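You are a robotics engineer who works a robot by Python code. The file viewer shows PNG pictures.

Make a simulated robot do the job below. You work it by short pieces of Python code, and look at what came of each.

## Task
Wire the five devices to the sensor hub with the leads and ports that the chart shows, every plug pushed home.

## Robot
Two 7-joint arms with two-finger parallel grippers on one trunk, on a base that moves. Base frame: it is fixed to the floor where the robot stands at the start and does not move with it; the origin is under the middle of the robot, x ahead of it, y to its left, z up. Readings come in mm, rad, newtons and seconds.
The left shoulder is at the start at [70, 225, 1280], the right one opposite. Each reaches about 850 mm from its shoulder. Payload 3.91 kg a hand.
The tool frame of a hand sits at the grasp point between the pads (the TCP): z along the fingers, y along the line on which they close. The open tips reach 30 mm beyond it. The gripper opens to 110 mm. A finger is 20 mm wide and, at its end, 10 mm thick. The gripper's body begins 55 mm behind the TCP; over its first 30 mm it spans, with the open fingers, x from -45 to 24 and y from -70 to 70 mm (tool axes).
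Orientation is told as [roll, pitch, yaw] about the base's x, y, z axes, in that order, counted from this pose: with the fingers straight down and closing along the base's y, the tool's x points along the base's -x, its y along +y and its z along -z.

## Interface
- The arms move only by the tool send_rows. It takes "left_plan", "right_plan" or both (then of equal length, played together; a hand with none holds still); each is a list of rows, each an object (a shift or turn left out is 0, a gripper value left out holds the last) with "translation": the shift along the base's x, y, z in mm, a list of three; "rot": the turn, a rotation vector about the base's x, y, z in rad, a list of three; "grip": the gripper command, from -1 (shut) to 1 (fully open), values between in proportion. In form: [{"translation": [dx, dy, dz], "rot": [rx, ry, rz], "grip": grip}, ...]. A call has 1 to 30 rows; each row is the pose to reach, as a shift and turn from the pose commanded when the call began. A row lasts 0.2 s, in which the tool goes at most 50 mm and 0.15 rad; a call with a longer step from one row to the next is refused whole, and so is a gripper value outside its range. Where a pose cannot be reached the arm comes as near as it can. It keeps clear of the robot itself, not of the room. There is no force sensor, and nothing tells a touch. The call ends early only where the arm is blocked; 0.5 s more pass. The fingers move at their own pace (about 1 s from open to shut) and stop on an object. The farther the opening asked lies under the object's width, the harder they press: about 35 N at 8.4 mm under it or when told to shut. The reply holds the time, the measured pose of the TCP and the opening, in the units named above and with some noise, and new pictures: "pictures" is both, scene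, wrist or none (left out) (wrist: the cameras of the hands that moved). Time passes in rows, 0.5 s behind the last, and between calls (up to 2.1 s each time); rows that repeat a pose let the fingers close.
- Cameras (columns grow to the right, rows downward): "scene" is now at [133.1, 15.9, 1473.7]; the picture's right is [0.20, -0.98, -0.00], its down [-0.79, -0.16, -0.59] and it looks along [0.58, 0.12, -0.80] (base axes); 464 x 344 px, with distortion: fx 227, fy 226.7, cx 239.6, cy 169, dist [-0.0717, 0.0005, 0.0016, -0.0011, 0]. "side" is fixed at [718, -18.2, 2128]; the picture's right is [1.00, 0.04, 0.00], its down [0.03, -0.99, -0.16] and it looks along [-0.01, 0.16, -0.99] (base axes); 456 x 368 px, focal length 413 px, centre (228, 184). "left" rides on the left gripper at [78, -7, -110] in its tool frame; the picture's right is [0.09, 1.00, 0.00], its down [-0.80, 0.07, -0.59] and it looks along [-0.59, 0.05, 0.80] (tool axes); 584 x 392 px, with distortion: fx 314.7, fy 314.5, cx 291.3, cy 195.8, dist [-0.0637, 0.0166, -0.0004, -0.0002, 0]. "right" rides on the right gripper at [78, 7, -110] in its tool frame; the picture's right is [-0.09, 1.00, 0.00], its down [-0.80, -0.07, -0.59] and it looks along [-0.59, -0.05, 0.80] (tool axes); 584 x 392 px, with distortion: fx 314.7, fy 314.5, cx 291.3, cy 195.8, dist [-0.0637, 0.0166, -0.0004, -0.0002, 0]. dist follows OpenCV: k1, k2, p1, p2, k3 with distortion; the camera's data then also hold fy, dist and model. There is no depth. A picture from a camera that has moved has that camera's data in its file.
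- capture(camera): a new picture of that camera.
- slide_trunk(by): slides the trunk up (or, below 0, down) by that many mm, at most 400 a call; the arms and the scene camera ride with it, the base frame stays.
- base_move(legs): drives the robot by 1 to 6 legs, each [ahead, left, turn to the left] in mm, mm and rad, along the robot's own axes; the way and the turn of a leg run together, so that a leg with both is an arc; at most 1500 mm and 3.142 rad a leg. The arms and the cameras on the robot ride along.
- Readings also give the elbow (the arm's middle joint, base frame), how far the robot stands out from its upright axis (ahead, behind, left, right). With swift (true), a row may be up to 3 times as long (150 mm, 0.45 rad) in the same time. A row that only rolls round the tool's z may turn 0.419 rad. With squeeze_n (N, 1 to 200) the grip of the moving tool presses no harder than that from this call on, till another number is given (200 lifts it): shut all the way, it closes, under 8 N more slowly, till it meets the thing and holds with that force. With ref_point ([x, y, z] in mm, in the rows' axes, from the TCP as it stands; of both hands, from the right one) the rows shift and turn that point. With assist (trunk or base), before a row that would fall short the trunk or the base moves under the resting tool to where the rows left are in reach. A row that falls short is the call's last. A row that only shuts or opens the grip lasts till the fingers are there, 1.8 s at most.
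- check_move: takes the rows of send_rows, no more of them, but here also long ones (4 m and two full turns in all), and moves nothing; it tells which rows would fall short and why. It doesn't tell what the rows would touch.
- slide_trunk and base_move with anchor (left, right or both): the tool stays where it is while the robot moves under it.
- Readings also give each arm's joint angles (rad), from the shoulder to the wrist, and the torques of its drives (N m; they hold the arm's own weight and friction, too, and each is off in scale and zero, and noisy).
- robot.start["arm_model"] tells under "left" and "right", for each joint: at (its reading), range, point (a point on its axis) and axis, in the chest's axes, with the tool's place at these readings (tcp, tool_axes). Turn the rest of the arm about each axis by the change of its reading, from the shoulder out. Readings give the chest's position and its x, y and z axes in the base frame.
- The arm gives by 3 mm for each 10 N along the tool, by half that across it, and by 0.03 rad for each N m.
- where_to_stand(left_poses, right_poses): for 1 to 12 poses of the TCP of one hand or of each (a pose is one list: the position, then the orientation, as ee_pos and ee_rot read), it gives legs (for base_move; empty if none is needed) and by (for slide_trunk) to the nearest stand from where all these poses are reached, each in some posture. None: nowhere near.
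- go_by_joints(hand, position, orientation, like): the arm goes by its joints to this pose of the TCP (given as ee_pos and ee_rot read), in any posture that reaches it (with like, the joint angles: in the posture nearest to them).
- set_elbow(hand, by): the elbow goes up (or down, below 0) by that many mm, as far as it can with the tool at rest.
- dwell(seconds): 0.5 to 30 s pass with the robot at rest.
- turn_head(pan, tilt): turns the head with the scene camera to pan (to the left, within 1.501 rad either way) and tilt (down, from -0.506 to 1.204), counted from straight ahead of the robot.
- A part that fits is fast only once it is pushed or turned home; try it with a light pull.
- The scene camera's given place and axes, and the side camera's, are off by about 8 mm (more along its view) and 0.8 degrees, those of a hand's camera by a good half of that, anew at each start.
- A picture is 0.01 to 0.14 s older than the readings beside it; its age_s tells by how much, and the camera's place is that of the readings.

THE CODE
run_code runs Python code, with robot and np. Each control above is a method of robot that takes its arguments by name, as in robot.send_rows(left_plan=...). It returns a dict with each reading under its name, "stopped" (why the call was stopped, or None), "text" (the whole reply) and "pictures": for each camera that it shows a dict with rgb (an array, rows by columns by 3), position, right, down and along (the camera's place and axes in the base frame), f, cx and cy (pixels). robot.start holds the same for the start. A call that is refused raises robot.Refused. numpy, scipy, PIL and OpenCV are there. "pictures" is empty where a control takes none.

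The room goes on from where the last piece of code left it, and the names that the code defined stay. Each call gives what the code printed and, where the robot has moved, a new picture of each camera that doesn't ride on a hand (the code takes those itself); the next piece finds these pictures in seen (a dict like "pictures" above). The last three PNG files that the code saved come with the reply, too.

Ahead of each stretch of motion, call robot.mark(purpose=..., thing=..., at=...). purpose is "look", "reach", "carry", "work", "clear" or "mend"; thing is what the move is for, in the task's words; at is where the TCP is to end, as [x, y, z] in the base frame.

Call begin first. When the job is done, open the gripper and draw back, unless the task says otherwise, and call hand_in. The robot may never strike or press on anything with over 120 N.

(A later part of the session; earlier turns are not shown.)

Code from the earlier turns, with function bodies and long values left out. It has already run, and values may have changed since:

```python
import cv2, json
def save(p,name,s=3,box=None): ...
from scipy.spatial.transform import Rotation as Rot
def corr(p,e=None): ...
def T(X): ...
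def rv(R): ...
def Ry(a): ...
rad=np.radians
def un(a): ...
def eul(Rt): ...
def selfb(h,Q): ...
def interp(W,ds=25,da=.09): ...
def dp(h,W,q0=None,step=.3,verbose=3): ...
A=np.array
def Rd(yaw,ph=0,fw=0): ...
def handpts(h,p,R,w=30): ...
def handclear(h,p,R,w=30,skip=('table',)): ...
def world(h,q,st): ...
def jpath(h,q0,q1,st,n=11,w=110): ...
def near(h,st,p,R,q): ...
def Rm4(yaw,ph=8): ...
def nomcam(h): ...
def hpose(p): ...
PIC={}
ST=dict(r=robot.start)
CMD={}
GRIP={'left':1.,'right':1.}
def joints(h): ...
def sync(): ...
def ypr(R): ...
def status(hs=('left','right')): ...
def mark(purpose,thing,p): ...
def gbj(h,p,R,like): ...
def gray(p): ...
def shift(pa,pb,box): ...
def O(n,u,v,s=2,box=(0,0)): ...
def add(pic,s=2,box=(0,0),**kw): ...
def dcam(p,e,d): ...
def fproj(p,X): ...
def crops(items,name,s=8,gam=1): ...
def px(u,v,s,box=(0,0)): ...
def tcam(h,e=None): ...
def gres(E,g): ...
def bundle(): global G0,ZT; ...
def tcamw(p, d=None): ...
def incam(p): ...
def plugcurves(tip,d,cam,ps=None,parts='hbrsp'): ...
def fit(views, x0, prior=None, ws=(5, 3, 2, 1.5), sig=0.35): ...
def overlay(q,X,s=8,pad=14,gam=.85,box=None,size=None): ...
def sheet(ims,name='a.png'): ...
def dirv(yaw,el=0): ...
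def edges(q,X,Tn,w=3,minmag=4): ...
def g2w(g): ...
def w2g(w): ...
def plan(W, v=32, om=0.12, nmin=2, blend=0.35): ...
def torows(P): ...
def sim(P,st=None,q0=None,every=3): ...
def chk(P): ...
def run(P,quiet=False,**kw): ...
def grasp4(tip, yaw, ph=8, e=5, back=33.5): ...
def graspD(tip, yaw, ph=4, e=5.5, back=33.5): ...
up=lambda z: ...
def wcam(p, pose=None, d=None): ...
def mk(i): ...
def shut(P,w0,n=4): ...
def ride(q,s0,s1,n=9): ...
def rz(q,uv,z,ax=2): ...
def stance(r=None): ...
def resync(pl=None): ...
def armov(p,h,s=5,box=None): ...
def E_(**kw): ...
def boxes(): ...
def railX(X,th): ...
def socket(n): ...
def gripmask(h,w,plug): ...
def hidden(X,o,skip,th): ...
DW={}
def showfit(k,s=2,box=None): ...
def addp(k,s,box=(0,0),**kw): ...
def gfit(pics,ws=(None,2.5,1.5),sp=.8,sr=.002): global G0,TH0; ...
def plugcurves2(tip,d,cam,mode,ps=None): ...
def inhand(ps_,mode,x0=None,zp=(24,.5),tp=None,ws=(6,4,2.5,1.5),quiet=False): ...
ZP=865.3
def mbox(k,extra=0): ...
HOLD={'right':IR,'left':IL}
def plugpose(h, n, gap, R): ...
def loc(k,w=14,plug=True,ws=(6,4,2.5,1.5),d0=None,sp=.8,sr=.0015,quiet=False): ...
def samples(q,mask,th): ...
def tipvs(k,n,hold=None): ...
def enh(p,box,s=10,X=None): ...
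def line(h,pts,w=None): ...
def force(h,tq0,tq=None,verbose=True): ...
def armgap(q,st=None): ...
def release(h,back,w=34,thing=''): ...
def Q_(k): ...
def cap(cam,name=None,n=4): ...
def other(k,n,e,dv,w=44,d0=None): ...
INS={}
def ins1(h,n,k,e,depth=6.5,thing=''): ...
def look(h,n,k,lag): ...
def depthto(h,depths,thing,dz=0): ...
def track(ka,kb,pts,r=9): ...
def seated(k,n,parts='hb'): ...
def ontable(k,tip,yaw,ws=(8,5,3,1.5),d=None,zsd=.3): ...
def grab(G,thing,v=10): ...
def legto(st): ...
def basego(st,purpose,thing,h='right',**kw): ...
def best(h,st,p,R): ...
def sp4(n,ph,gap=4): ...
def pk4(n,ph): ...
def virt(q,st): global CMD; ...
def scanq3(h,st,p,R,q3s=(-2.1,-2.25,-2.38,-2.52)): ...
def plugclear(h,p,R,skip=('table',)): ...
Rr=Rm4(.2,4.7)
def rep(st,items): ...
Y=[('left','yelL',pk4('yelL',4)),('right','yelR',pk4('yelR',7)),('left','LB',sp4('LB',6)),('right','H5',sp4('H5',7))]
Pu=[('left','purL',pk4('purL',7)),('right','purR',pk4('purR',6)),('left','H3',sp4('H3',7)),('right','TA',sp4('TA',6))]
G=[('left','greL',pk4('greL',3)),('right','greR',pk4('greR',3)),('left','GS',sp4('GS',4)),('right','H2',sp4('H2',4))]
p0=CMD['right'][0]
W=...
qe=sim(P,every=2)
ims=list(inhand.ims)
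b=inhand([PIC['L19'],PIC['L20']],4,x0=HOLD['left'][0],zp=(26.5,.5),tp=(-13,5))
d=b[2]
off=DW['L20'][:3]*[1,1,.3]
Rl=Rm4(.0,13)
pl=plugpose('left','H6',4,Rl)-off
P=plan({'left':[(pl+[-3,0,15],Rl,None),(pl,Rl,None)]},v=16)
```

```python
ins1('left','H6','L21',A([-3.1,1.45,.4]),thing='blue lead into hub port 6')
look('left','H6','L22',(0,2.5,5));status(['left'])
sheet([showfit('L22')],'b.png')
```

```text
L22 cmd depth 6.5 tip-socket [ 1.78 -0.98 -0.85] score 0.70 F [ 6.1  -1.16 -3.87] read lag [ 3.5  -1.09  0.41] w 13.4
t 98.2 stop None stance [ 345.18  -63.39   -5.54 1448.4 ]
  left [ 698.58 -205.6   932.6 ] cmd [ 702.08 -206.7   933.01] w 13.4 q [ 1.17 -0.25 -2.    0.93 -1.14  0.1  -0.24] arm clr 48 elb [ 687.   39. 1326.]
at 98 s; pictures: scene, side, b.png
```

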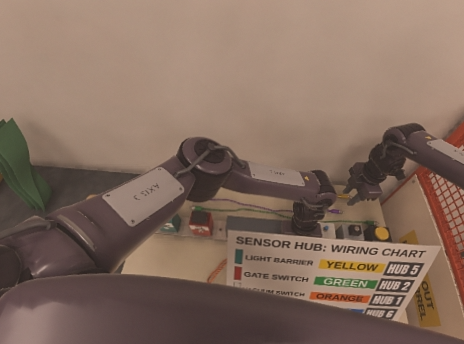

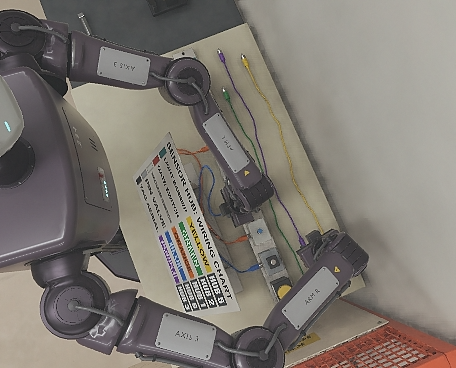

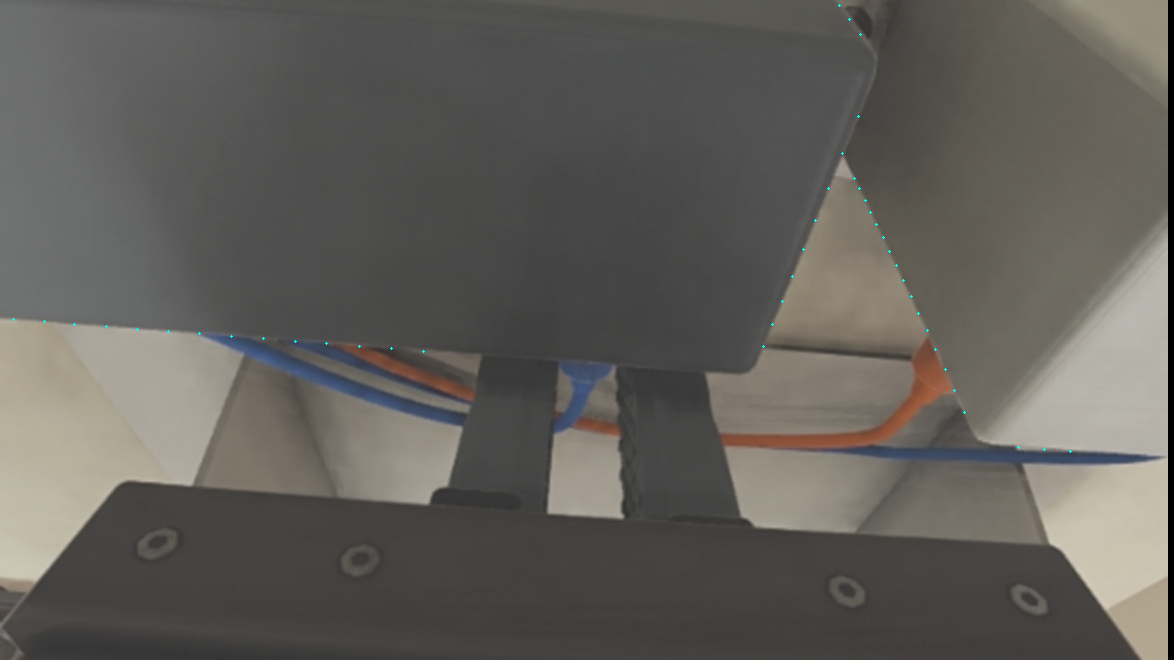

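```python
cur=(CMD['left'][0]-INS['left']['base'])[0]
P=line('left',[[d-cur,.7,.5] for d in(8.5,11,13)]);mark('work','blue lead into hub port 6',P['left'][-1][0]);run(P,quiet=True)
look('left','H6','L23',(3,6,9));status(['left'])
sheet([showfit('L23')],'b.png')
```

```text
L23 cmd depth 13.0 tip-socket [ 5.93 -0.29  0.34] score 0.75 F [ 8.03 -3.03 -3.81] read lag [ 6.67 -1.97 -0.89] w 13.4
t 99.0 stop None stance [ 343.27  -62.76   -5.53 1448.  ]
  left [ 701.92 -204.03  934.4 ] cmd [ 708.58 -206.    933.51] w 13.4 q [ 1.17 -0.26 -2.    0.9  -1.14  0.12 -0.25] arm clr 49 elb [ 685.   36. 1328.]
at 99 s; pictures: scene, side, b.png
```

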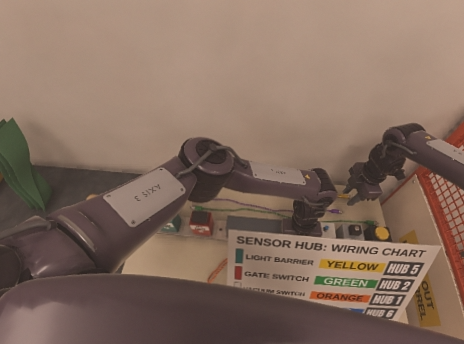

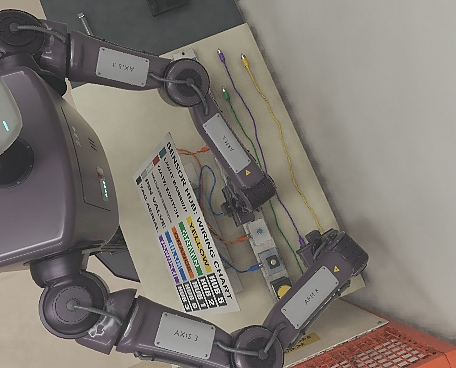

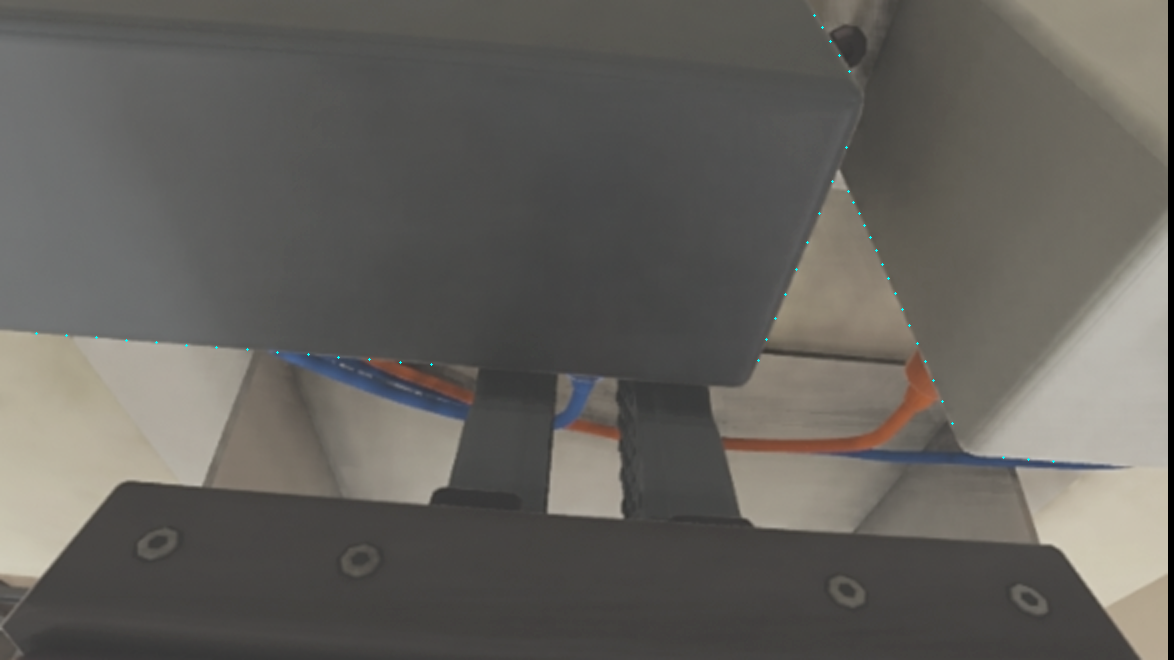

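```python
depthto('left',[16,19,22,25],'blue lead into hub port 6')
look('left','H6','L24',(12,15,18));status(['left'])
sheet([showfit('L24')],'b.png')
```

```text
L24 cmd depth 25.0 tip-socket [10.62 -0.24  0.3 ] score 0.61 F [17.17 -2.51 -2.42] read lag [13.56 -1.87 -0.59] w 13.4
t 99.9 stop None stance [ 339.93  -62.14   -5.55 1448.4 ]
  left [ 707.02 -204.12  934.1 ] cmd [ 720.58 -206.    933.51] w 13.4 q [ 1.17 -0.28 -2.01  0.84 -1.15  0.16 -0.29] arm clr 47 elb [ 684.   32. 1329.]
at 100 s; pictures: scene, side, b.png
```

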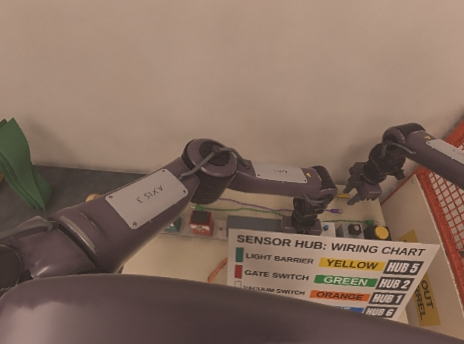

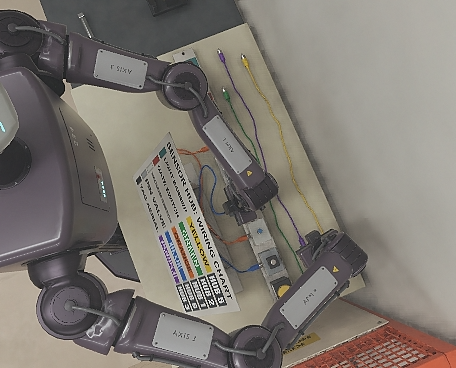

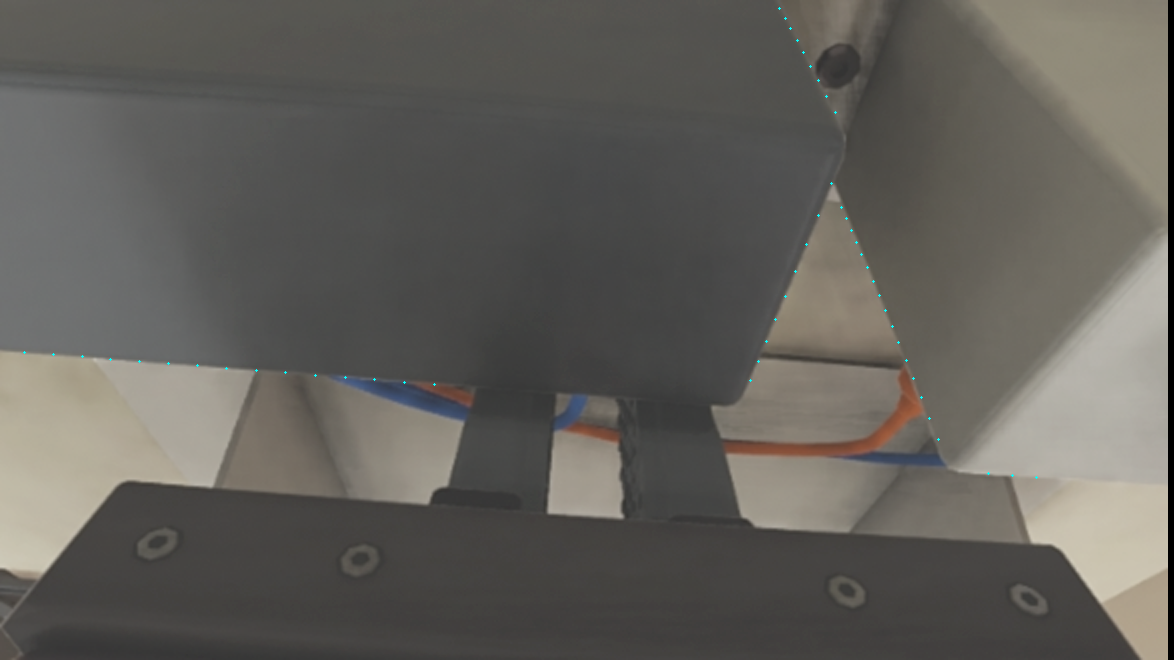

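```python
depthto('left',[20,15,10.5,7],'blue lead in hub port 6 (light pull)')
look('left','H6','L25',(-4,-2,0));status(['left'])
sheet([showfit('L25')],'b.png')
```

```text
L25 cmd depth 7.0 tip-socket [10.14 -0.16  0.9 ] score 0.63 F [-1.71 -1.51 -3.7 ] read lag [-3.55 -1.83 -0.19] w 13.4
t 100.9 stop None stance [ 346.79  -64.45   -5.52 1448.1 ]
  left [ 706.13 -204.16  933.7 ] cmd [ 702.58 -206.    933.51] w 13.4 q [ 1.18 -0.25 -2.    0.93 -1.14  0.09 -0.24] arm clr 52 elb [ 685.   40. 1331.]
at 101 s; pictures: scene, side, b.png
```

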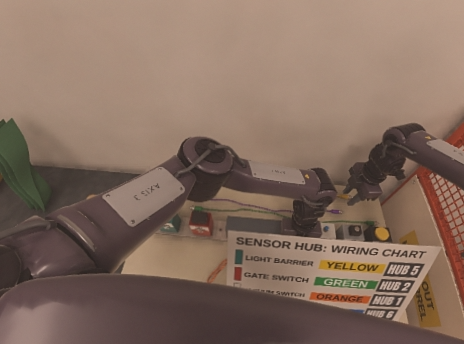

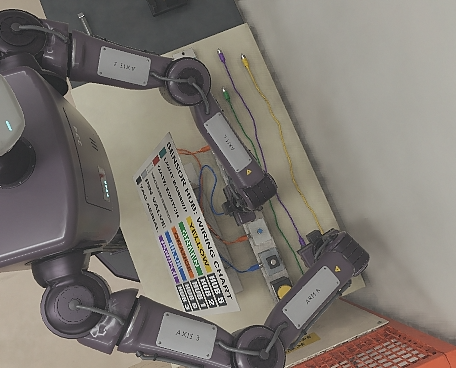

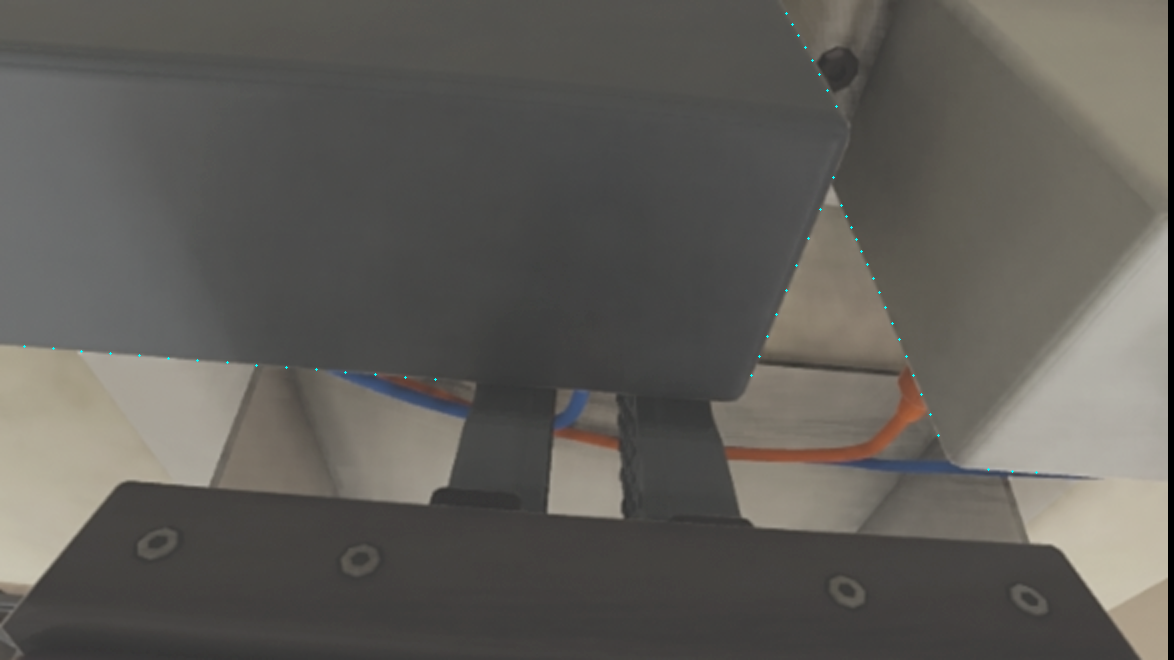

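```python
for st in((346,-25,0.05,1400),(346,-25,0.05,1420),(346,-25,0.1,1420),(346,-25,0.1,1444),(346,-10,0.1,1420),(346,-35,0.05,1410)):
    rep(st,Y+Pu+G);print('     TA',scanq3('right',st,*sp4('TA',6),(-1.9,-2.1,-2.25,-2.38,-2.52)));print('     TA+45',scanq3('right',st,sp4('TA',6)[0]+[-4,0,45],sp4('TA',6)[1],(-1.9,-2.1,-2.25,-2.38,-2.52)))
for st in((345,-25,0,1444),(345,-5,0,1444),(345,-5,-.05,1444),(345,10,-.05,1444)):
    rep(st,Pu+G);print('     TA',scanq3('right',st,*sp4('TA',6),(-1.9,-2.1,-2.25,-2.38,-2.52)));print('     TA+45',scanq3('right',st,sp4('TA',6)[0]+[-4,0,45],sp4('TA',6)[1],(-1.9,-2.1,-2.25,-2.38,-2.52)))
print(ST['r']['stands out'])
```

```text
[ 346.    -25.      0.05 1400.  ] yelL:29(q4 0.7) yelR:23(q4 0.6) LB:65(q4 1.9) H5:40(q4 1.9) purL:84(q4 1.1) purR:46(q4 1.1) H3:35(q4 1.4) TA:20(q4 1.7) greL:78(q4 1.2) greR:43(q4 1.0) GS:66(q4 1.8) H2:32(q4 1.7)
     TA -1.91: f17 c24  -2.11: f18 c25  -2.25: f19 c25  -2.39: f20 c26  -2.53: f22 c26
     TA+45 -1.97: f11 c37  -2.09: f11 c37  -2.30: f11 c37  -2.38: f11 c37  -2.51: f12 c37
[ 346.    -25.      0.05 1420.  ] yelL:29(q4 0.6) yelR:22(q4 0.4) LB:69(q4 1.8) H5:42(q4 1.8) purL:86(q4 1.0) purR:51(q4 1.1) H3:38(q4 1.3) TA:23(q4 1.6) greL:83(q4 1.2) greR:45(q4 0.9) GS:67(q4 1.8) H2:34(q4 1.7)
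     TA -1.91: f20 c26  -2.09: f21 c27  -2.25: f23 c27  -2.38: f25 c28  -2.53: f27 c27
     TA+45 -1.88: f13 c39  -2.10: f13 c38  -2.23: f14 c37  -2.38: f14 c37  -2.53: f15 c36
[ 346.   -25.     0.1 1420. ] yelL:29(q4 0.5) yelR:22(q4 0.6) LB:67(q4 1.8) H5:45(q4 1.9) purL:86(q4 0.9) purR:54(q4 1.1) H3:35(q4 1.2) TA:24(q4 1.6) greL:81(q4 1.1) greR:49(q4 1.0) GS:66(q4 1.7) H2:35(q4 1.7)
     TA -1.91: f22 c27  -2.09: f23 c27  -2.25: f24 c28  -2.38: f25 c28  -2.53: f27 c28
     TA+45 -1.71: f15 c39  -2.14: f16 c38  -2.14: f16 c38  -2.42: f16 c38  -2.42: f16 c38
[ 346.   -25.     0.1 1444. ] yelL:-99 yelR:22(q4 0.4) LB:73(q4 1.7) H5:45(q4 1.8) purL:88(q4 0.8) purR:59(q4 1.0) H3:35(q4 1.2) TA:29(q4 1.6) greL:84(q4 1.0) greR:51(q4 0.9) GS:69(q4 1.7) H2:38(q4 1.6)
     TA -1.92: f27 c29  -2.09: f29 c30  -2.25: f30 c29  -2.38: f32 c29  -2.52: f35 c29
     TA+45 -1.91: f18 c38  -2.09: f19 c38  -2.24: f19 c38  -2.36: f19 c37  -2.51: f20 c36
[ 346.   -10.     0.1 1420. ] yelL:29(q4 0.4) yelR:22(q4 0.5) LB:66(q4 1.8) H5:44(q4 1.9) purL:86(q4 1.0) purR:54(q4 1.1) H3:33(q4 1.2) TA:23(q4 1.6) greL:81(q4 1.1) greR:45(q4 0.9) GS:67(q4 1.7) H2:36(q4 1.7)
     TA -1.88: f37 c22  -2.11: f37 c23  -2.23: f38 c23  -2.37: f39 c24  -2.53: f41 c24
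     TA+45 -2.11: f30 c37  -2.11: f30 c37  -2.11: f30 c37  -2.11: f30 c37  -2.11: f30 c37
[ 346.    -35.      0.05 1410.  ] yelL:29(q4 0.7) yelR:22(q4 0.6) LB:66(q4 1.8) H5:41(q4 1.8) purL:86(q4 1.0) purR:50(q4 1.1) H3:37(q4 1.4) TA:14(q4 1.7) greL:82(q4 1.2) greR:48(q4 1.0) GS:67(q4 1.8) H2:31(q4 1.7)
     TA -1.90: f9 c29  -2.11: f10 c29  -2.26: f12 c29  -2.38: f13 c30  -2.52: f16 c29
     TA+45 -1.88: f2 c39  -2.14: f3 c38  -2.27: f3 c37  -2.39: f3 c37  -2.52: f4 c36
[ 345  -25    0 1444] purL:86(q4 1.0) purR:52(q4 0.9) H3:42(q4 1.3) TA:28(q4 1.5) greL:86(q4 1.1) greR:40(q4 0.8) GS:71(q4 1.7) H2:34(q4 1.5)
     TA -1.89: f25 c26  -2.10: f27 c27  -2.24: f29 c28  -2.38: f32 c27  -2.52: f37 c27
     TA+45 -1.89: f15 c39  -2.10: f16 c37  -2.25: f17 c36  -2.38: f19 c34  -2.53: f22 c32
[ 345   -5    0 1444] purL:85(q4 1.0) purR:51(q4 0.9) H3:41(q4 1.2) TA:23(q4 1.5) greL:87(q4 1.1) greR:35(q4 0.7) GS:70(q4 1.7) H2:33(q4 1.6)
     TA -1.90: f43 c20  -2.10: f45 c21  -2.24: f47 c22  -2.38: f50 c23  -2.52: f55 c23
     TA+45 -1.91: f34 c37  -2.09: f34 c37  -2.25: f36 c35  -2.38: f37 c34  -2.53: f40 c32
[ 345.     -5.     -0.05 1444.  ] purL:85(q4 1.1) purR:45(q4 0.8) H3:41(q4 1.3) TA:22(q4 1.5) greL:87(q4 1.2) greR:29(q4 0.6) GS:71(q4 1.8) H2:31(q4 1.5)
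     TA -1.91: f43 c19  -2.09: f45 c20  -2.25: f48 c21  -2.38: f51 c22  -2.52: f56 c21
     TA+45 -1.90: f33 c36  -2.09: f34 c36  -2.25: f36 c35  -2.37: f38 c33  -2.52: f41 c30
[ 345.     10.     -0.05 1444.  ] purL:84(q4 1.1) purR:43(q4 0.8) H3:40(q4 1.2) TA:18(q4 1.4) greL:86(q4 1.2) greR:24(q4 0.5) GS:71(q4 1.7) H2:30(q4 1.6)
     TA -1.89: f58 c14  -2.10: f59 c15  -2.24: f62 c16  -2.38: f65 c18  -2.52: f70 c19
     TA+45 -1.90: f47 c34  -2.09: f48 c34  -2.25: f50 c34  -2.37: f52 c33  -2.52: f55 c31
[612.0, 265.0, 290.0, 470.0]
at 101 s; pictures: none, as the robot has not moved
```

```python
sD=(346,-16,0.075,1400)
rep(sD,Y+Pu+G)
p0=CMD['left'][0]+[3.4,0,0];keep=dict(CMD);CMD['left']=(p0,CMD['left'][1]);gk=GRIP['left'];GRIP['left']=w2g(34)
WL={'left':[(p0+[-3,0,56],Rm4(0,11),None),(A([745,-150,1015.]),Rm4(20,9),None),(A([868,50,1020.]),Rm4(80,5),44)]}
P=plan(WL,v=36,om=.12);qe=sim(P,every=2)
CMD.update(keep);GRIP['left']=gk
qq={'left':qe['left'],'right':joints('right')}
s0=stance();ride(qq,s0,sD[:3]+(s0[3],),4);ride(qq,sD[:3]+(s0[3],),sD,2)
print(robot.start['chest position'])
```

```text
[ 346.    -16.      0.08 1400.  ] yelL:29(q4 0.7) yelR:23(q4 0.6) LB:64(q4 1.8) H5:41(q4 1.9) purL:85(q4 1.1) purR:47(q4 1.2) H3:35(q4 1.3) TA:22(q4 1.7) greL:79(q4 1.2) greR:43(q4 1.0) GS:64(q4 1.8) H2:33(q4 1.8)
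   l 0 [ 706. -206.  941.] [ 1.18 -0.25 -1.99  0.93 -1.15  0.1  -0.24]  arm 54 self 108 (7, 'hub')
   l 2 [ 711. -195.  993.] [ 1.28 -0.12 -1.89  1.18 -1.22  0.03 -0.08]  arm 66 self 128 (14, 'hub')
   l 4 [ 741. -155. 1010.] [ 1.3   0.06 -1.82  1.32 -1.23 -0.03  0.11]  arm 97 self 143 (29, 'hub')
   l 6 [ 770. -109. 1016.] [ 1.3   0.22 -1.78  1.4  -1.23 -0.07  0.26]  arm 122 self 157 (34, 'hub')
   l 8 [ 799.  -63. 1017.] [ 1.3   0.36 -1.75  1.44 -1.22 -0.09  0.4 ]  arm 104 self 172 (36, 'hub')
   l 10 [ 828.  -16. 1018.] [ 1.29  0.48 -1.72  1.44 -1.21 -0.11  0.52]  arm 84 self 185 (43, 'hub')
   l 12 [ 856.   31. 1020.] [ 1.28  0.57 -1.69  1.41 -1.2  -0.11  0.64]  arm 66 self 195 (61, 'hub')
   l 14 [ 868.   50. 1020.] [ 1.28  0.6  -1.68  1.39 -1.2  -0.11  0.68]  arm 59 self 199 (67, 'GS')
left 15 rows; min arm 54 (7, 'hub') margin 0.15
l [ 868.   50. 1020.] arm 59 (69, 'wall') r [ 865. -385. 1009.] arm 64 (69, 'PV')
l [ 860.   96. 1020.] arm 69 (70, 'topGS') r [ 882. -338. 1009.] arm 61 (54, 'wall')
l [ 851.  141. 1020.] arm 81 (62, 'topGS') r [ 897. -291. 1009.] arm 43 (37, 'wall')
l [ 840.  186. 1020.] arm 95 (54, 'LB') r [ 911. -243. 1009.] arm 27 (23, 'wall')
l [ 840.  186. 1020.] arm 95 (54, 'LB') r [ 911. -243. 1009.] arm 27 (23, 'wall')
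l [840. 186. 972.] arm 95 (45, 'LB') r [ 911. -243.  960.] arm 27 (23, 'wall')
[4.6, -0.3, 1279.6]
at 101 s; pictures: none, as the robot has not moved
```

```python
release('left',[3.4,0,0],32,'blue lead')
p0=CMD['left'][0]
WL={'left':[(p0+[-4,0,58],Rm4(0,11),None),(A([745,-150,1018.]),Rm4(20,9),None),(A([868,50,1020.]),Rm4(80,5),44)]}
P=plan(WL,v=36,om=.12);qe=sim(P,every=0)
mark('reach','yellow lead',A([868,50,1020.]));run(P)
basego(sD,'reach','yellow lead',anchor='right')
dz=sD[3]-stance()[3];mark('reach','yellow lead',CMD['right'][0]+up(dz));ST['r']=r=robot.slide_trunk(by=float(dz));print(r['stopped']);resync();status()
cap('left','L26');cap('right','R33')
sheet([PIC['L26']['rgb'],PIC['R33']['rgb']],'a.png')
```

```text
left 15 rows; min arm 54 (7, 'hub') margin 0.16
t 105.9 stop None stance [ 347.82  -62.39   -5.54 1446.6 ]
  left [ 868.9    50.89 1018.7 ] cmd [ 868.   50. 1020.] w 43.3 q [ 1.3   0.61 -1.7   1.41 -1.2  -0.11  0.69] arm clr 60 elb [ 699.  285. 1377.]
 [-2.3263804897111835, 46.42171963513323, 0.17160944230938122] [321.6, 126.3, 0.495]
t 108.4 stop None stance [ 345.05  -16.24    4.25 1448.  ]
  left [ 840.26  184.13 1017.6 ] cmd [ 839.78  184.35 1018.47] w 43.3 q [ 1.29  0.6  -1.7   1.4  -1.19 -0.11  0.69] arm clr 97 elb [ 631.  386. 1377.]
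  right [ 864.81 -383.7  1003.7 ] cmd [ 864.71 -382.54 1004.13] w 34.8 q [ 1.33  1.02 -1.82  1.26 -1.07  0.13  0.16] arm clr 83 elb [ 617. -466. 1399.]
None
t 109.6 stop None stance [ 344.6   -16.04    4.25 1399.3 ]
  left [839.45 184.28 970.7 ] cmd [839.37 184.29 971.33] w 43.3 q [ 1.29  0.61 -1.7   1.4  -1.19 -0.11  0.69] arm clr 97 elb [ 632.  388. 1327.]
  right [ 864.08 -382.39  956.9 ] cmd [ 864.75 -382.    956.23] w 34.8 q [ 1.33  1.02 -1.82  1.26 -1.07  0.13  0.16] arm clr 53 elb [ 615. -466. 1356.]
at 110 s; pictures: scene, side, a.png
```

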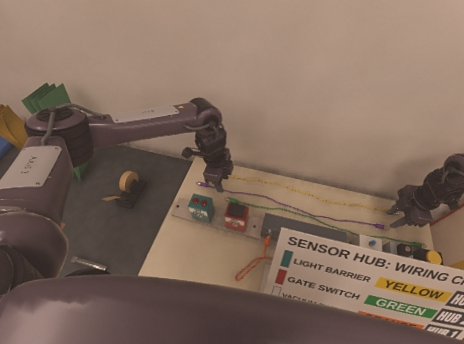

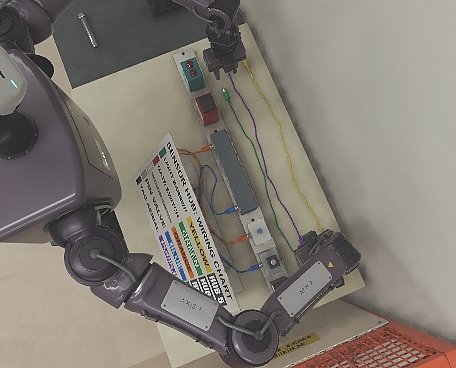

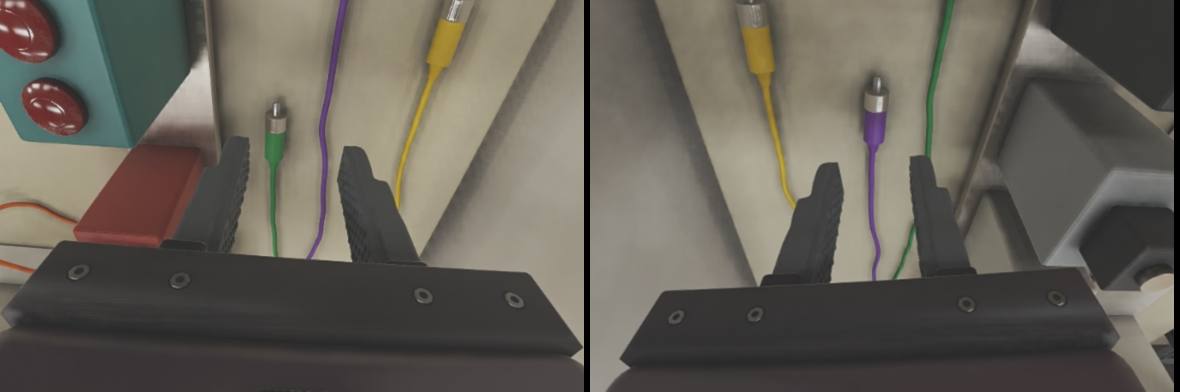

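```python
loc('L26',w=43,plug=False,sp=2,sr=.004);loc('R33',w=35,plug=False,sp=2,sr=.004)
ims=[]
def plugat(k,uv_front,uv_back,Lf=9.3+11):
    # init from the pixel of the handle's front and back ends
    q=Q_(k);a=rz(q,A(uv_front,float),ZP+3,2);b=rz(q,A(uv_back,float),ZP+3,2);d=un(a-b);yaw=np.degrees(np.arctan2(d[1],d[0]));c=(a+b)/2
    tip=c+d*(Lf+12.5);t,y=ontable(k,tip,yaw,d=DW[k]);return t,y
PL={}
PL['yelL']=plugat('L26',(451,22),(439,66));ims.append(ontable.im)
PL['greL']=plugat('L26',(276,133),(274,160));ims.append(ontable.im)
PL['yelR']=plugat('R33',(756-590,29),(763-590,72));ims.append(ontable.im)
PL['purR']=plugat('R33',(876-590,111),(875-590,141));ims.append(ontable.im)
sheet(ims,'a.png');sheet([showfit('L26',1.6),showfit('R33',1.6)],'b.png')
```

```text
L26 d [ 0.66  0.19 -0.49] [ 0.01  0.   -0.06] sd [0.89 1.06 1.5 ] 35 med 0.05 read-cmd [ 0.08 -0.01 -0.63] cam-cmd [-0.08  0.01  0.63]
R33 d [-1.03 -2.1  -0.  ] [ 0.   -0.02 -0.12] sd [0.29 0.2  2.  ] 48 med 0.18 read-cmd [-0.67 -0.39  0.67] cam-cmd [ 0.67  0.39 -0.67]
L26 tip [925.74 256.74 865.18] yaw 90.5 rms 0.09
L26 tip [826.94 175.88 865.1 ] yaw 90.2 rms 0.24
R33 tip [ 932.77 -452.04  865.01] yaw -89.7 rms 0.17
R33 tip [ 863.81 -407.24  865.11] yaw -89.9 rms 0.25
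at 110 s; pictures: a.png, b.png
```

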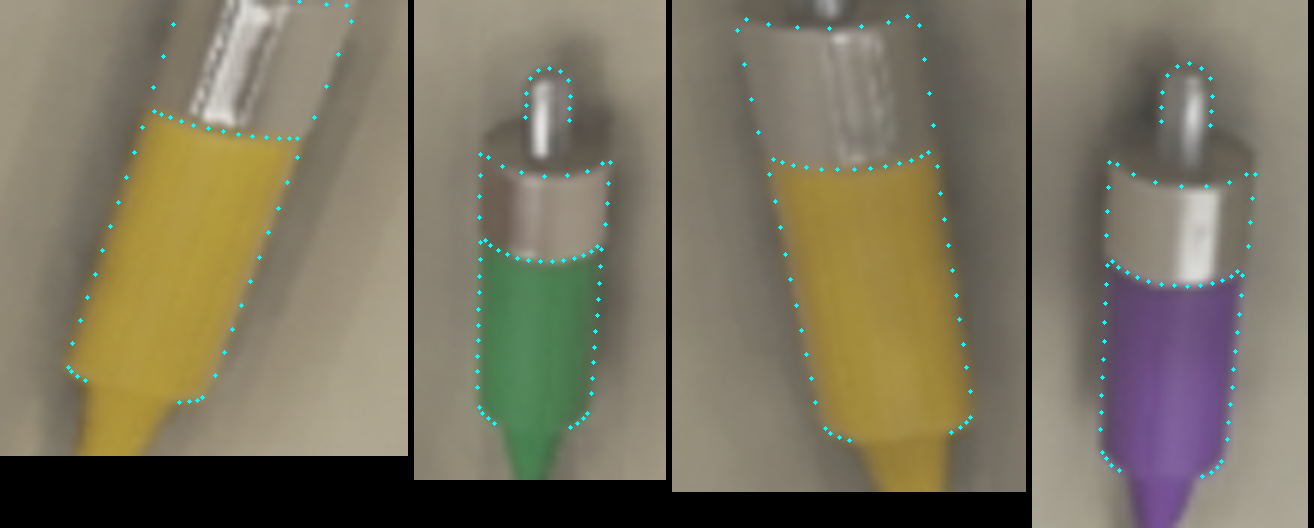

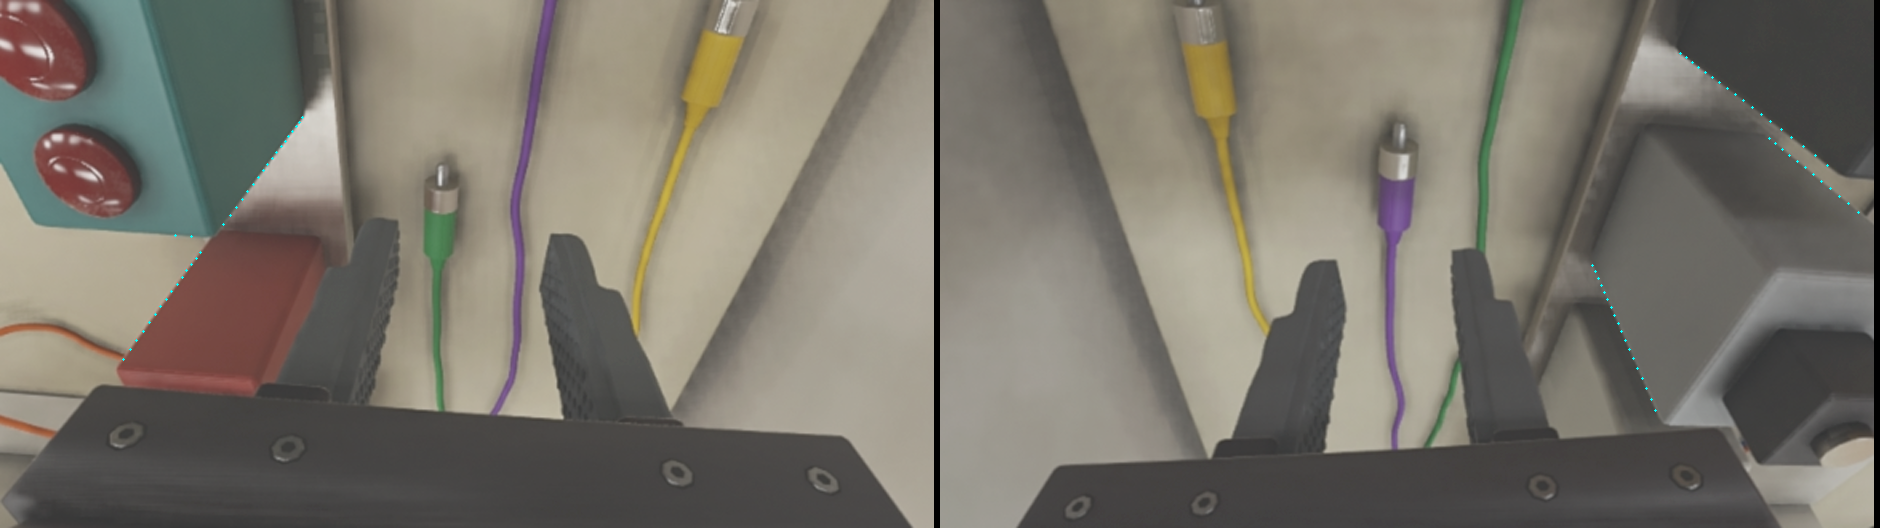

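```python
for h,n,ph in(('left','yelL',4),('right','yelR',7)):
    p,R=grasp4(PL[n][0],PL[n][1],ph,4.5,35);X=handpts(h,p,R,30);print(h,p,handclear(h,p,R,30),X[X[:,0].argmax()],(X[X[:,0].argmax()]-p)@R)
save(seen['side'],'a.png',3);save(seen['scene'],'b.png',3)
```

```text
left [926.01 223.52 890.62] (16, 'wall') [984.18 202.88 947.23] [-25.  58. -55.]
right [ 932.59 -420.15  890.32] (9, 'wall') [ 990.81 -458.03  996.45] [  25.  -58. -110.]
at 110 s; pictures: a.png, b.png
```

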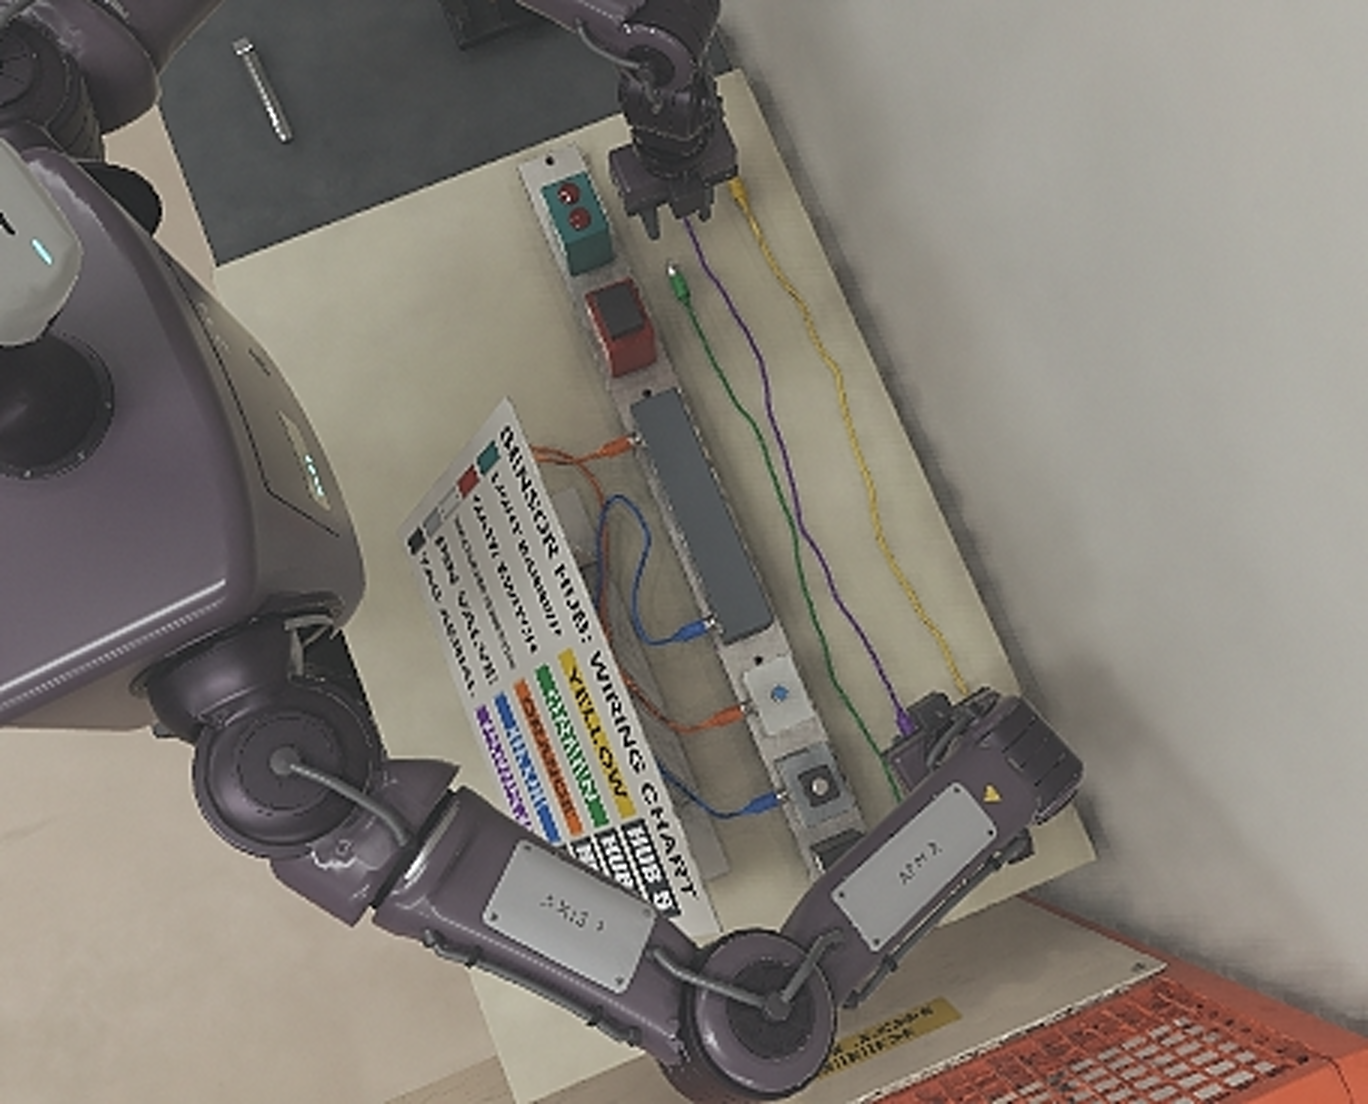

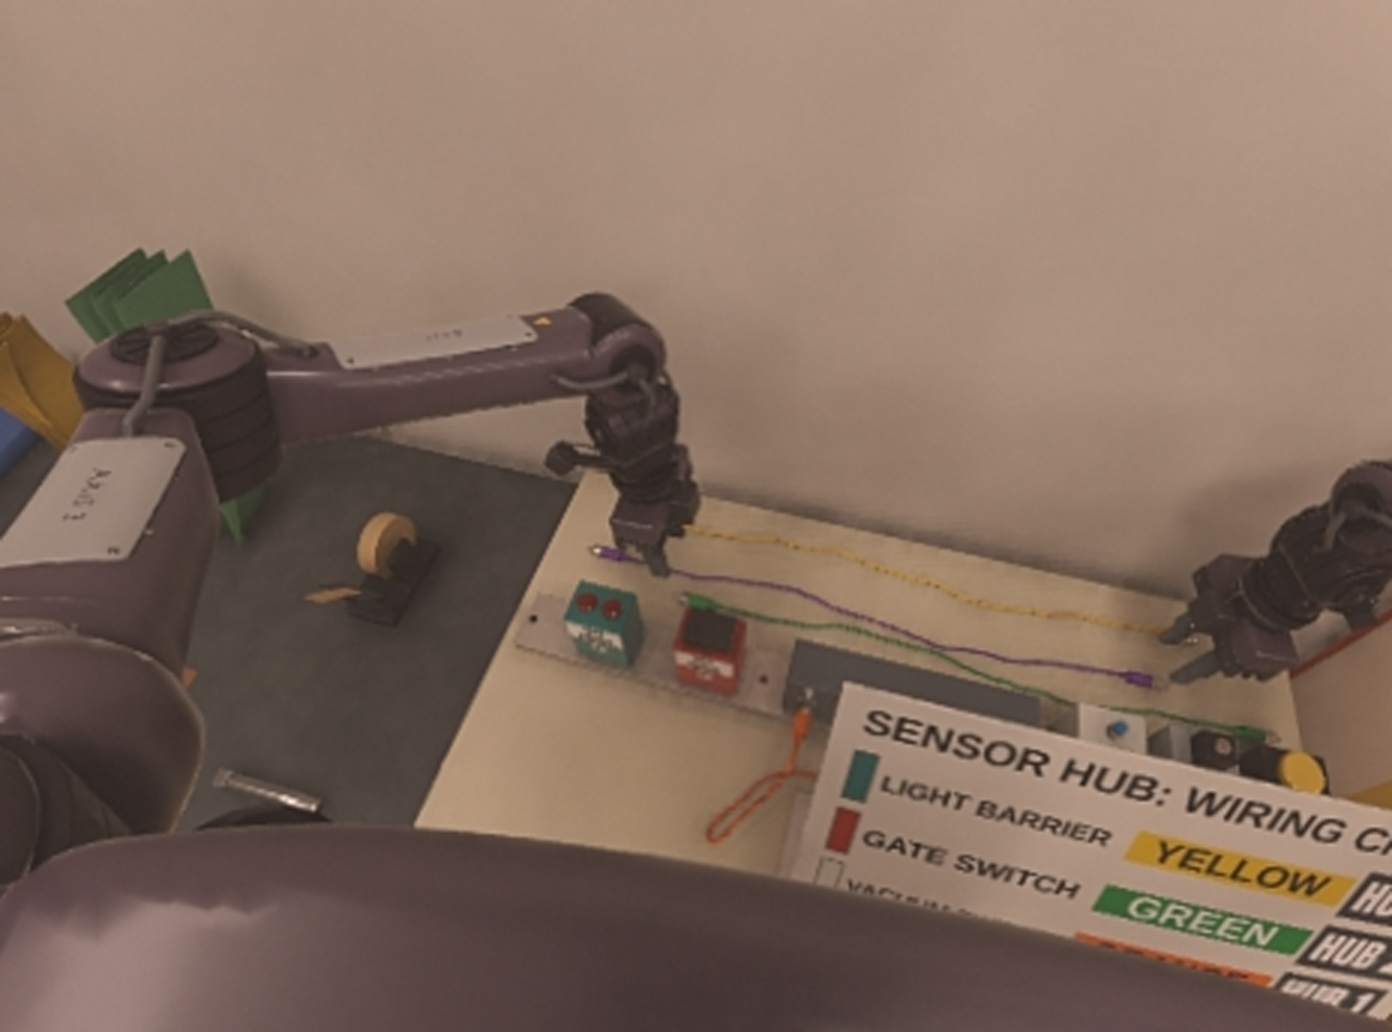

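```python
p=seen['side'];save(p,'a.png',8,(310,265,456,368))
q=corr(p);print(T(q['position']))
def rayT(p,uv):
    q=corr(p);d=A(q['along'])+A(q['right'])*(uv[0]-q['cx'])/q['f']+A(q['down'])*(uv[1]-q['cy'])/q['f'];return T(q['position']),T(d)
for uv in((1030/3,888/3),(1200/3,955/3),(1368/3,1020/3),(1165/3,965/3),(1095/3,857/3)):
    o,d=rayT(p,uv);print(np.round(uv),[(o+d*(v-o[1])/d[1]).round() for v in(-567,-632,-650,-670)])
```

```text
Traceback (most recent call last):
  File "code112", line 3, in <module>
    q=corr(p);print(T(q['position']))
  File "code5", line 34, in corr
    e=CAM[p['cam']] if e is None else e
          ~^^^^^^^
KeyError: 'cam'
at 110 s; pictures: a.png
```

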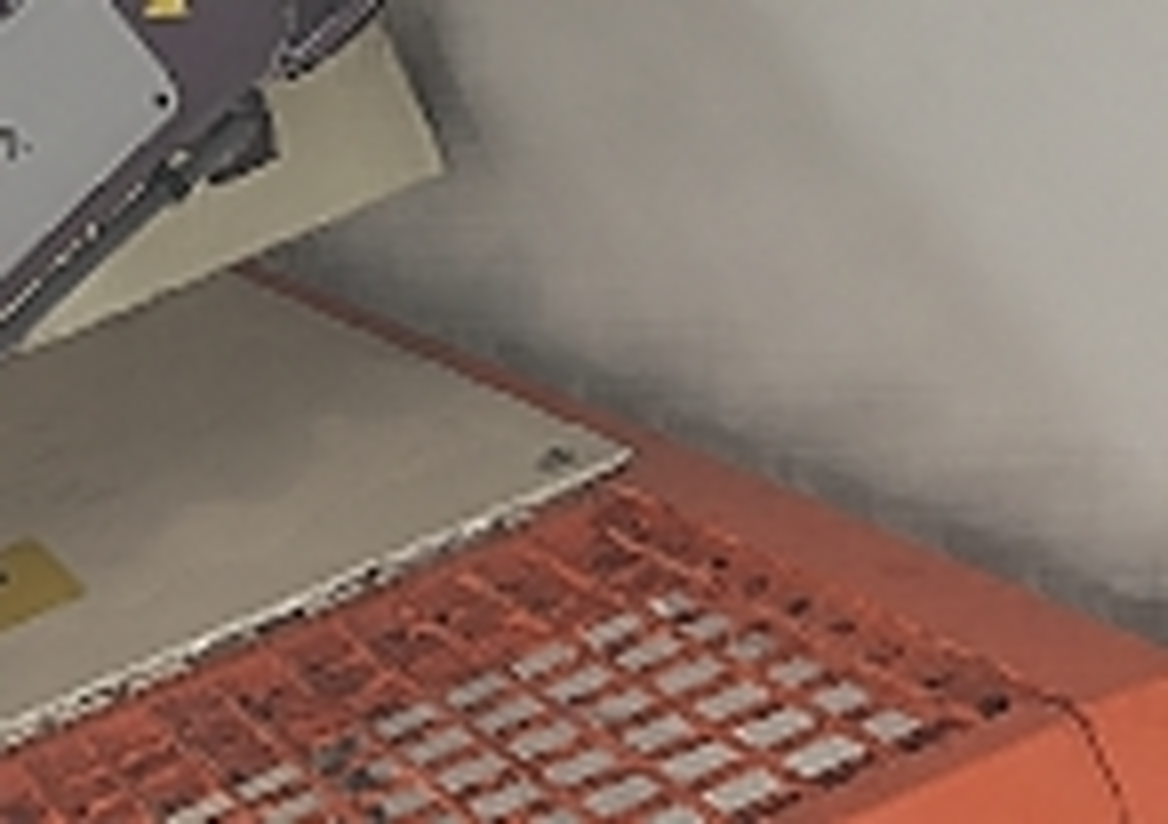

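```python
p=dict(seen['side']);p['cam']='side'
for uv in((310+270/8,265+265/8),(310+700/8,265+462/8),(310+1160/8,265+645/8),(310+632/8,265+453/8),(310+443/8,265+172/8),(310+1160/8,265+685/8)):
    o,d=rayT(p,uv);print(np.round(uv),[(o+d*(v-o[1])/d[1]).round() for v in(-567,-632,-650,-670)])
print(o)
```

```text
Traceback (most recent call last):
  File "code113", line 4, in <module>
    o,d=rayT(p,uv);print(np.round(uv),[(o+d*(v-o[1])/d[1]).round() for v in(-567,-632,-650,-670)])
        ^^^^
NameError: name 'rayT' is not defined
at 110 s; pictures: none, as the robot has not moved
```

```python
def rayT(p,uv):
    q=corr(p);d=A(q['along'])+A(q['right'])*(uv[0]-q['cx'])/q['f']+A(q['down'])*(uv[1]-q['cy'])/q['f'];return T(q['position']),T(d)
for uv in((310+270/8,265+265/8),(310+700/8,265+462/8),(310+1160/8,265+645/8),(310+632/8,265+453/8),(310+443/8,265+172/8),(310+1160/8,265+685/8)):
    o,d=rayT(p,uv);print(np.round(uv),[(o+d*(v-o[1])/d[1]).round() for v in(-567,-632,-650,-670)])
print(o)
```

```text
[344. 298.] [array([ 910., -567.,  887.]), array([ 975., -632.,  574.]), array([ 993., -650.,  488.]), array([1013., -670.,  392.])]
[398. 323.] [array([ 905., -567., 1283.]), array([ 969., -632., 1070.]), array([ 987., -650., 1011.]), array([1007., -670.,  946.])]
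[455. 346.] [array([ 909., -567., 1484.]), array([ 974., -632., 1322.]), array([ 993., -650., 1277.]), array([1013., -670., 1227.])]
[389. 322.] [array([ 899., -567., 1255.]), array([ 961., -632., 1036.]), array([ 978., -650.,  975.]), array([ 997., -670.,  907.])]
[365. 286.] [array([ 990., -567.,  856.]), array([1076., -632.,  536.]), array([1099., -650.,  447.]), array([1126., -670.,  349.])]
[455. 351.] [array([ 900., -567., 1499.]), array([ 963., -632., 1341.]), array([ 980., -650., 1298.]), array([1000., -670., 1249.])]
[ 651.21 -309.39 2125.96]
at 110 s; pictures: none, as the robot has not moved
```

```python
def grasp4r(tip,yaw,ph,e=4.4,back=35,roll=0):
    R=Ry(rad(-roll))@Rm4(yaw,ph);return tip-back*dirv(rad(yaw))-R[:,2]*(30-e),R
GP={'left':('yelL',5,1.5),'right':('yelR',6,4)}
G0={h:grasp4r(A([*PL[n][0][:2],ZP]),PL[n][1],ph,4.2,35,ro) for h,(n,ph,ro) in GP.items()}
offs={'left':DW['L26'][:3]*[1,1,0],'right':DW['R33'][:3]*[1,1,0]}
W={}
for h in G0:
    p,R=G0[h];pp=p-offs[h]-R[:,2]*24;W[h]=[((CMD[h][0]+pp)/2+up(12),Rot.from_rotvec(rv(R@CMD[h][1].T)*.6).as_matrix()@CMD[h][1],32),(pp,R,28)];print(h,p,handclear(h,p,R,30))
P=plan(W,v=24,om=.1);qe=sim(P,every=2);chk(P)
sim({h:[(G0[h][0],G0[h][1],20)] for h in G0},q0=qe)
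mark('reach','yellow lead',W['right'][-1][0]);run(P)
cap('left','L27');cap('right','R34')
sheet([PIC['L27']['rgb'],PIC['R34']['rgb']],'a.png')
```

```text
Traceback (most recent call last):
  File "code115", line 9, in <module>
    p,R=G0[h];pp=p-offs[h]-R[:,2]*24;W[h]=[((CMD[h][0]+pp)/2+up(12),Rot.from_rotvec(rv(R@CMD[h][1].T)*.6).as_matrix()@CMD[h][1],32),(pp,R,28)];print(h,p,handclear(h,p,R,30))
                                                                                                                                                         ~~~~~~~~~^^^^^^^^^^
  File "code19", line 8, in handclear
    X=handpts(h,p,R,w);X=np.vstack([X,(X[:-1]+X[1:])/2]);o=[(round(float(dob(X,b).min())),k) for k,b in OB.items() if k not in skip]
                                                                         ~~~^^^^^
  File "code10", line 11, in dob
    def dob(X,b): return dprism(X,b) if isinstance(b,float) else _db(X,b)
                         ~~~~~~^^^^^
  File "code10", line 5, in dprism
    p=X[:,[0,2]];a=GP;b=np.roll(GP,-1,0);e=b-a
                        ~~~~~~~^^^^^^^^^
numpy.exceptions.AxisError: axis 0 is out of bounds for array of dimension 0
at 110 s; pictures: none, as the robot has not moved
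```

```python
GPK=GP
GP=np.array([[478,865],[642,865],[598,1185],[476,969.]])
import types,dis
def gl(co):
    s={i.argval for i in dis.get_instructions(co) if i.opname=='LOAD_GLOBAL'}
    for c in co.co_consts:
        if isinstance(c,types.CodeType): s|=gl(c)
    return s
dep={}
for k,f in list(globals().items()):
    if isinstance(f,types.FunctionType) and f.__code__.co_filename.startswith('code'):
        for n in gl(f.__code__):
            if n in globals() and not isinstance(globals()[n],(types.FunctionType,types.ModuleType,type,types.BuiltinFunctionType)): dep.setdefault(n,[]).append(k)
for n in sorted(dep): print(n,dep[n][:6])
```

```text
AM ['fk', 'ik', 'family', 'solve', 'fkb', '_allik']
BX ['hidden', 'mbox', '_samples']
CAM ['corr', 'bundle', 'tcam', 'tcamw', 'gfit']
CAM0 ['gfit']
CB ['resync', 'loc']
CMD ['cap', 'sync', 'status', 'plan', 'torows', 'run']
DEV ['boxes', '_samples']
DP ['bundle']
DW ['showfit', 'gfit', 'loc', 'tipvs', 'Q_', 'look']
FING ['handpts']
FO ['gres']
FP ['gfit']
G0 ['bundle', 'gfit']
GP ['dprism']
GRIP ['plan', 'run', 'line', 'release']
HANDP ['spheres', 'handpts']
HOLD ['plugpose', 'tipvs', 'force', 'plugclear']
INS ['ins1', 'look', 'depthto']
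LOG ['run']
MI ['E_', 'railX', 'hidden', 'samples']
MK ['E_', 'gfit', '_samples']
OB ['clear', 'clearb', 'handclear', 'hidden', 'plugclear']
OBS ['res']
OBS2 ['add', 'bundle']
OFF ['cap', 'basego']
P0 ['S']
PIC ['bundle', 'tcam', '_cap', 'mk', 'showfit', 'gfit']
PL ['pickpose', 'pick4']
PS ['plugcurves', 'plugcurves2']
PTS ['addp', 'gfit']
Q7 ['feas', 'dp', 'near']
Q7f ['best']
R ['tl']
R4 ['sock4', 'pick4', 'Rm4']
RD ['eeR', 'sockpose', 'pickpose', 'eul', 'Rd', 'ypr']
ROLL ['sockpose']
RT ['T', 'B', 'eul', 'hpose', 'cap']
Rl ['tlc', 'tool2uv']
SEEDS ['solve']
SELF ['selfb']
SG ['gfit']
SK ['socket', '_samples']
ST ['cap', 'stance', 'joints', 'status', 'legto', 'gbj']
SV ['sockpose', 'sock4']
TH0 ['socket', 'showfit', 'gfit', 'mbox', 'loc', 'look']
THP ['gfit']
TIP ['pk4']
XP ['bundle']
ZP ['ontable', 'pk4', 'plugat']
ZT ['bundle', 'mbox']
cams ['res', 'bundle']
ks ['mk']
names ['res']
rad ['sockpose', 'pickpose', 'sock4', 'pick4', 'Rd', 'Rm4']
robot ['avg', 'mark', 'gbj', 'chk', 'run', 'basego']
tl0 ['tlc', 'tool2uv']
tp ['tl']
at 110 s; pictures: none, as the robot has not moved
```

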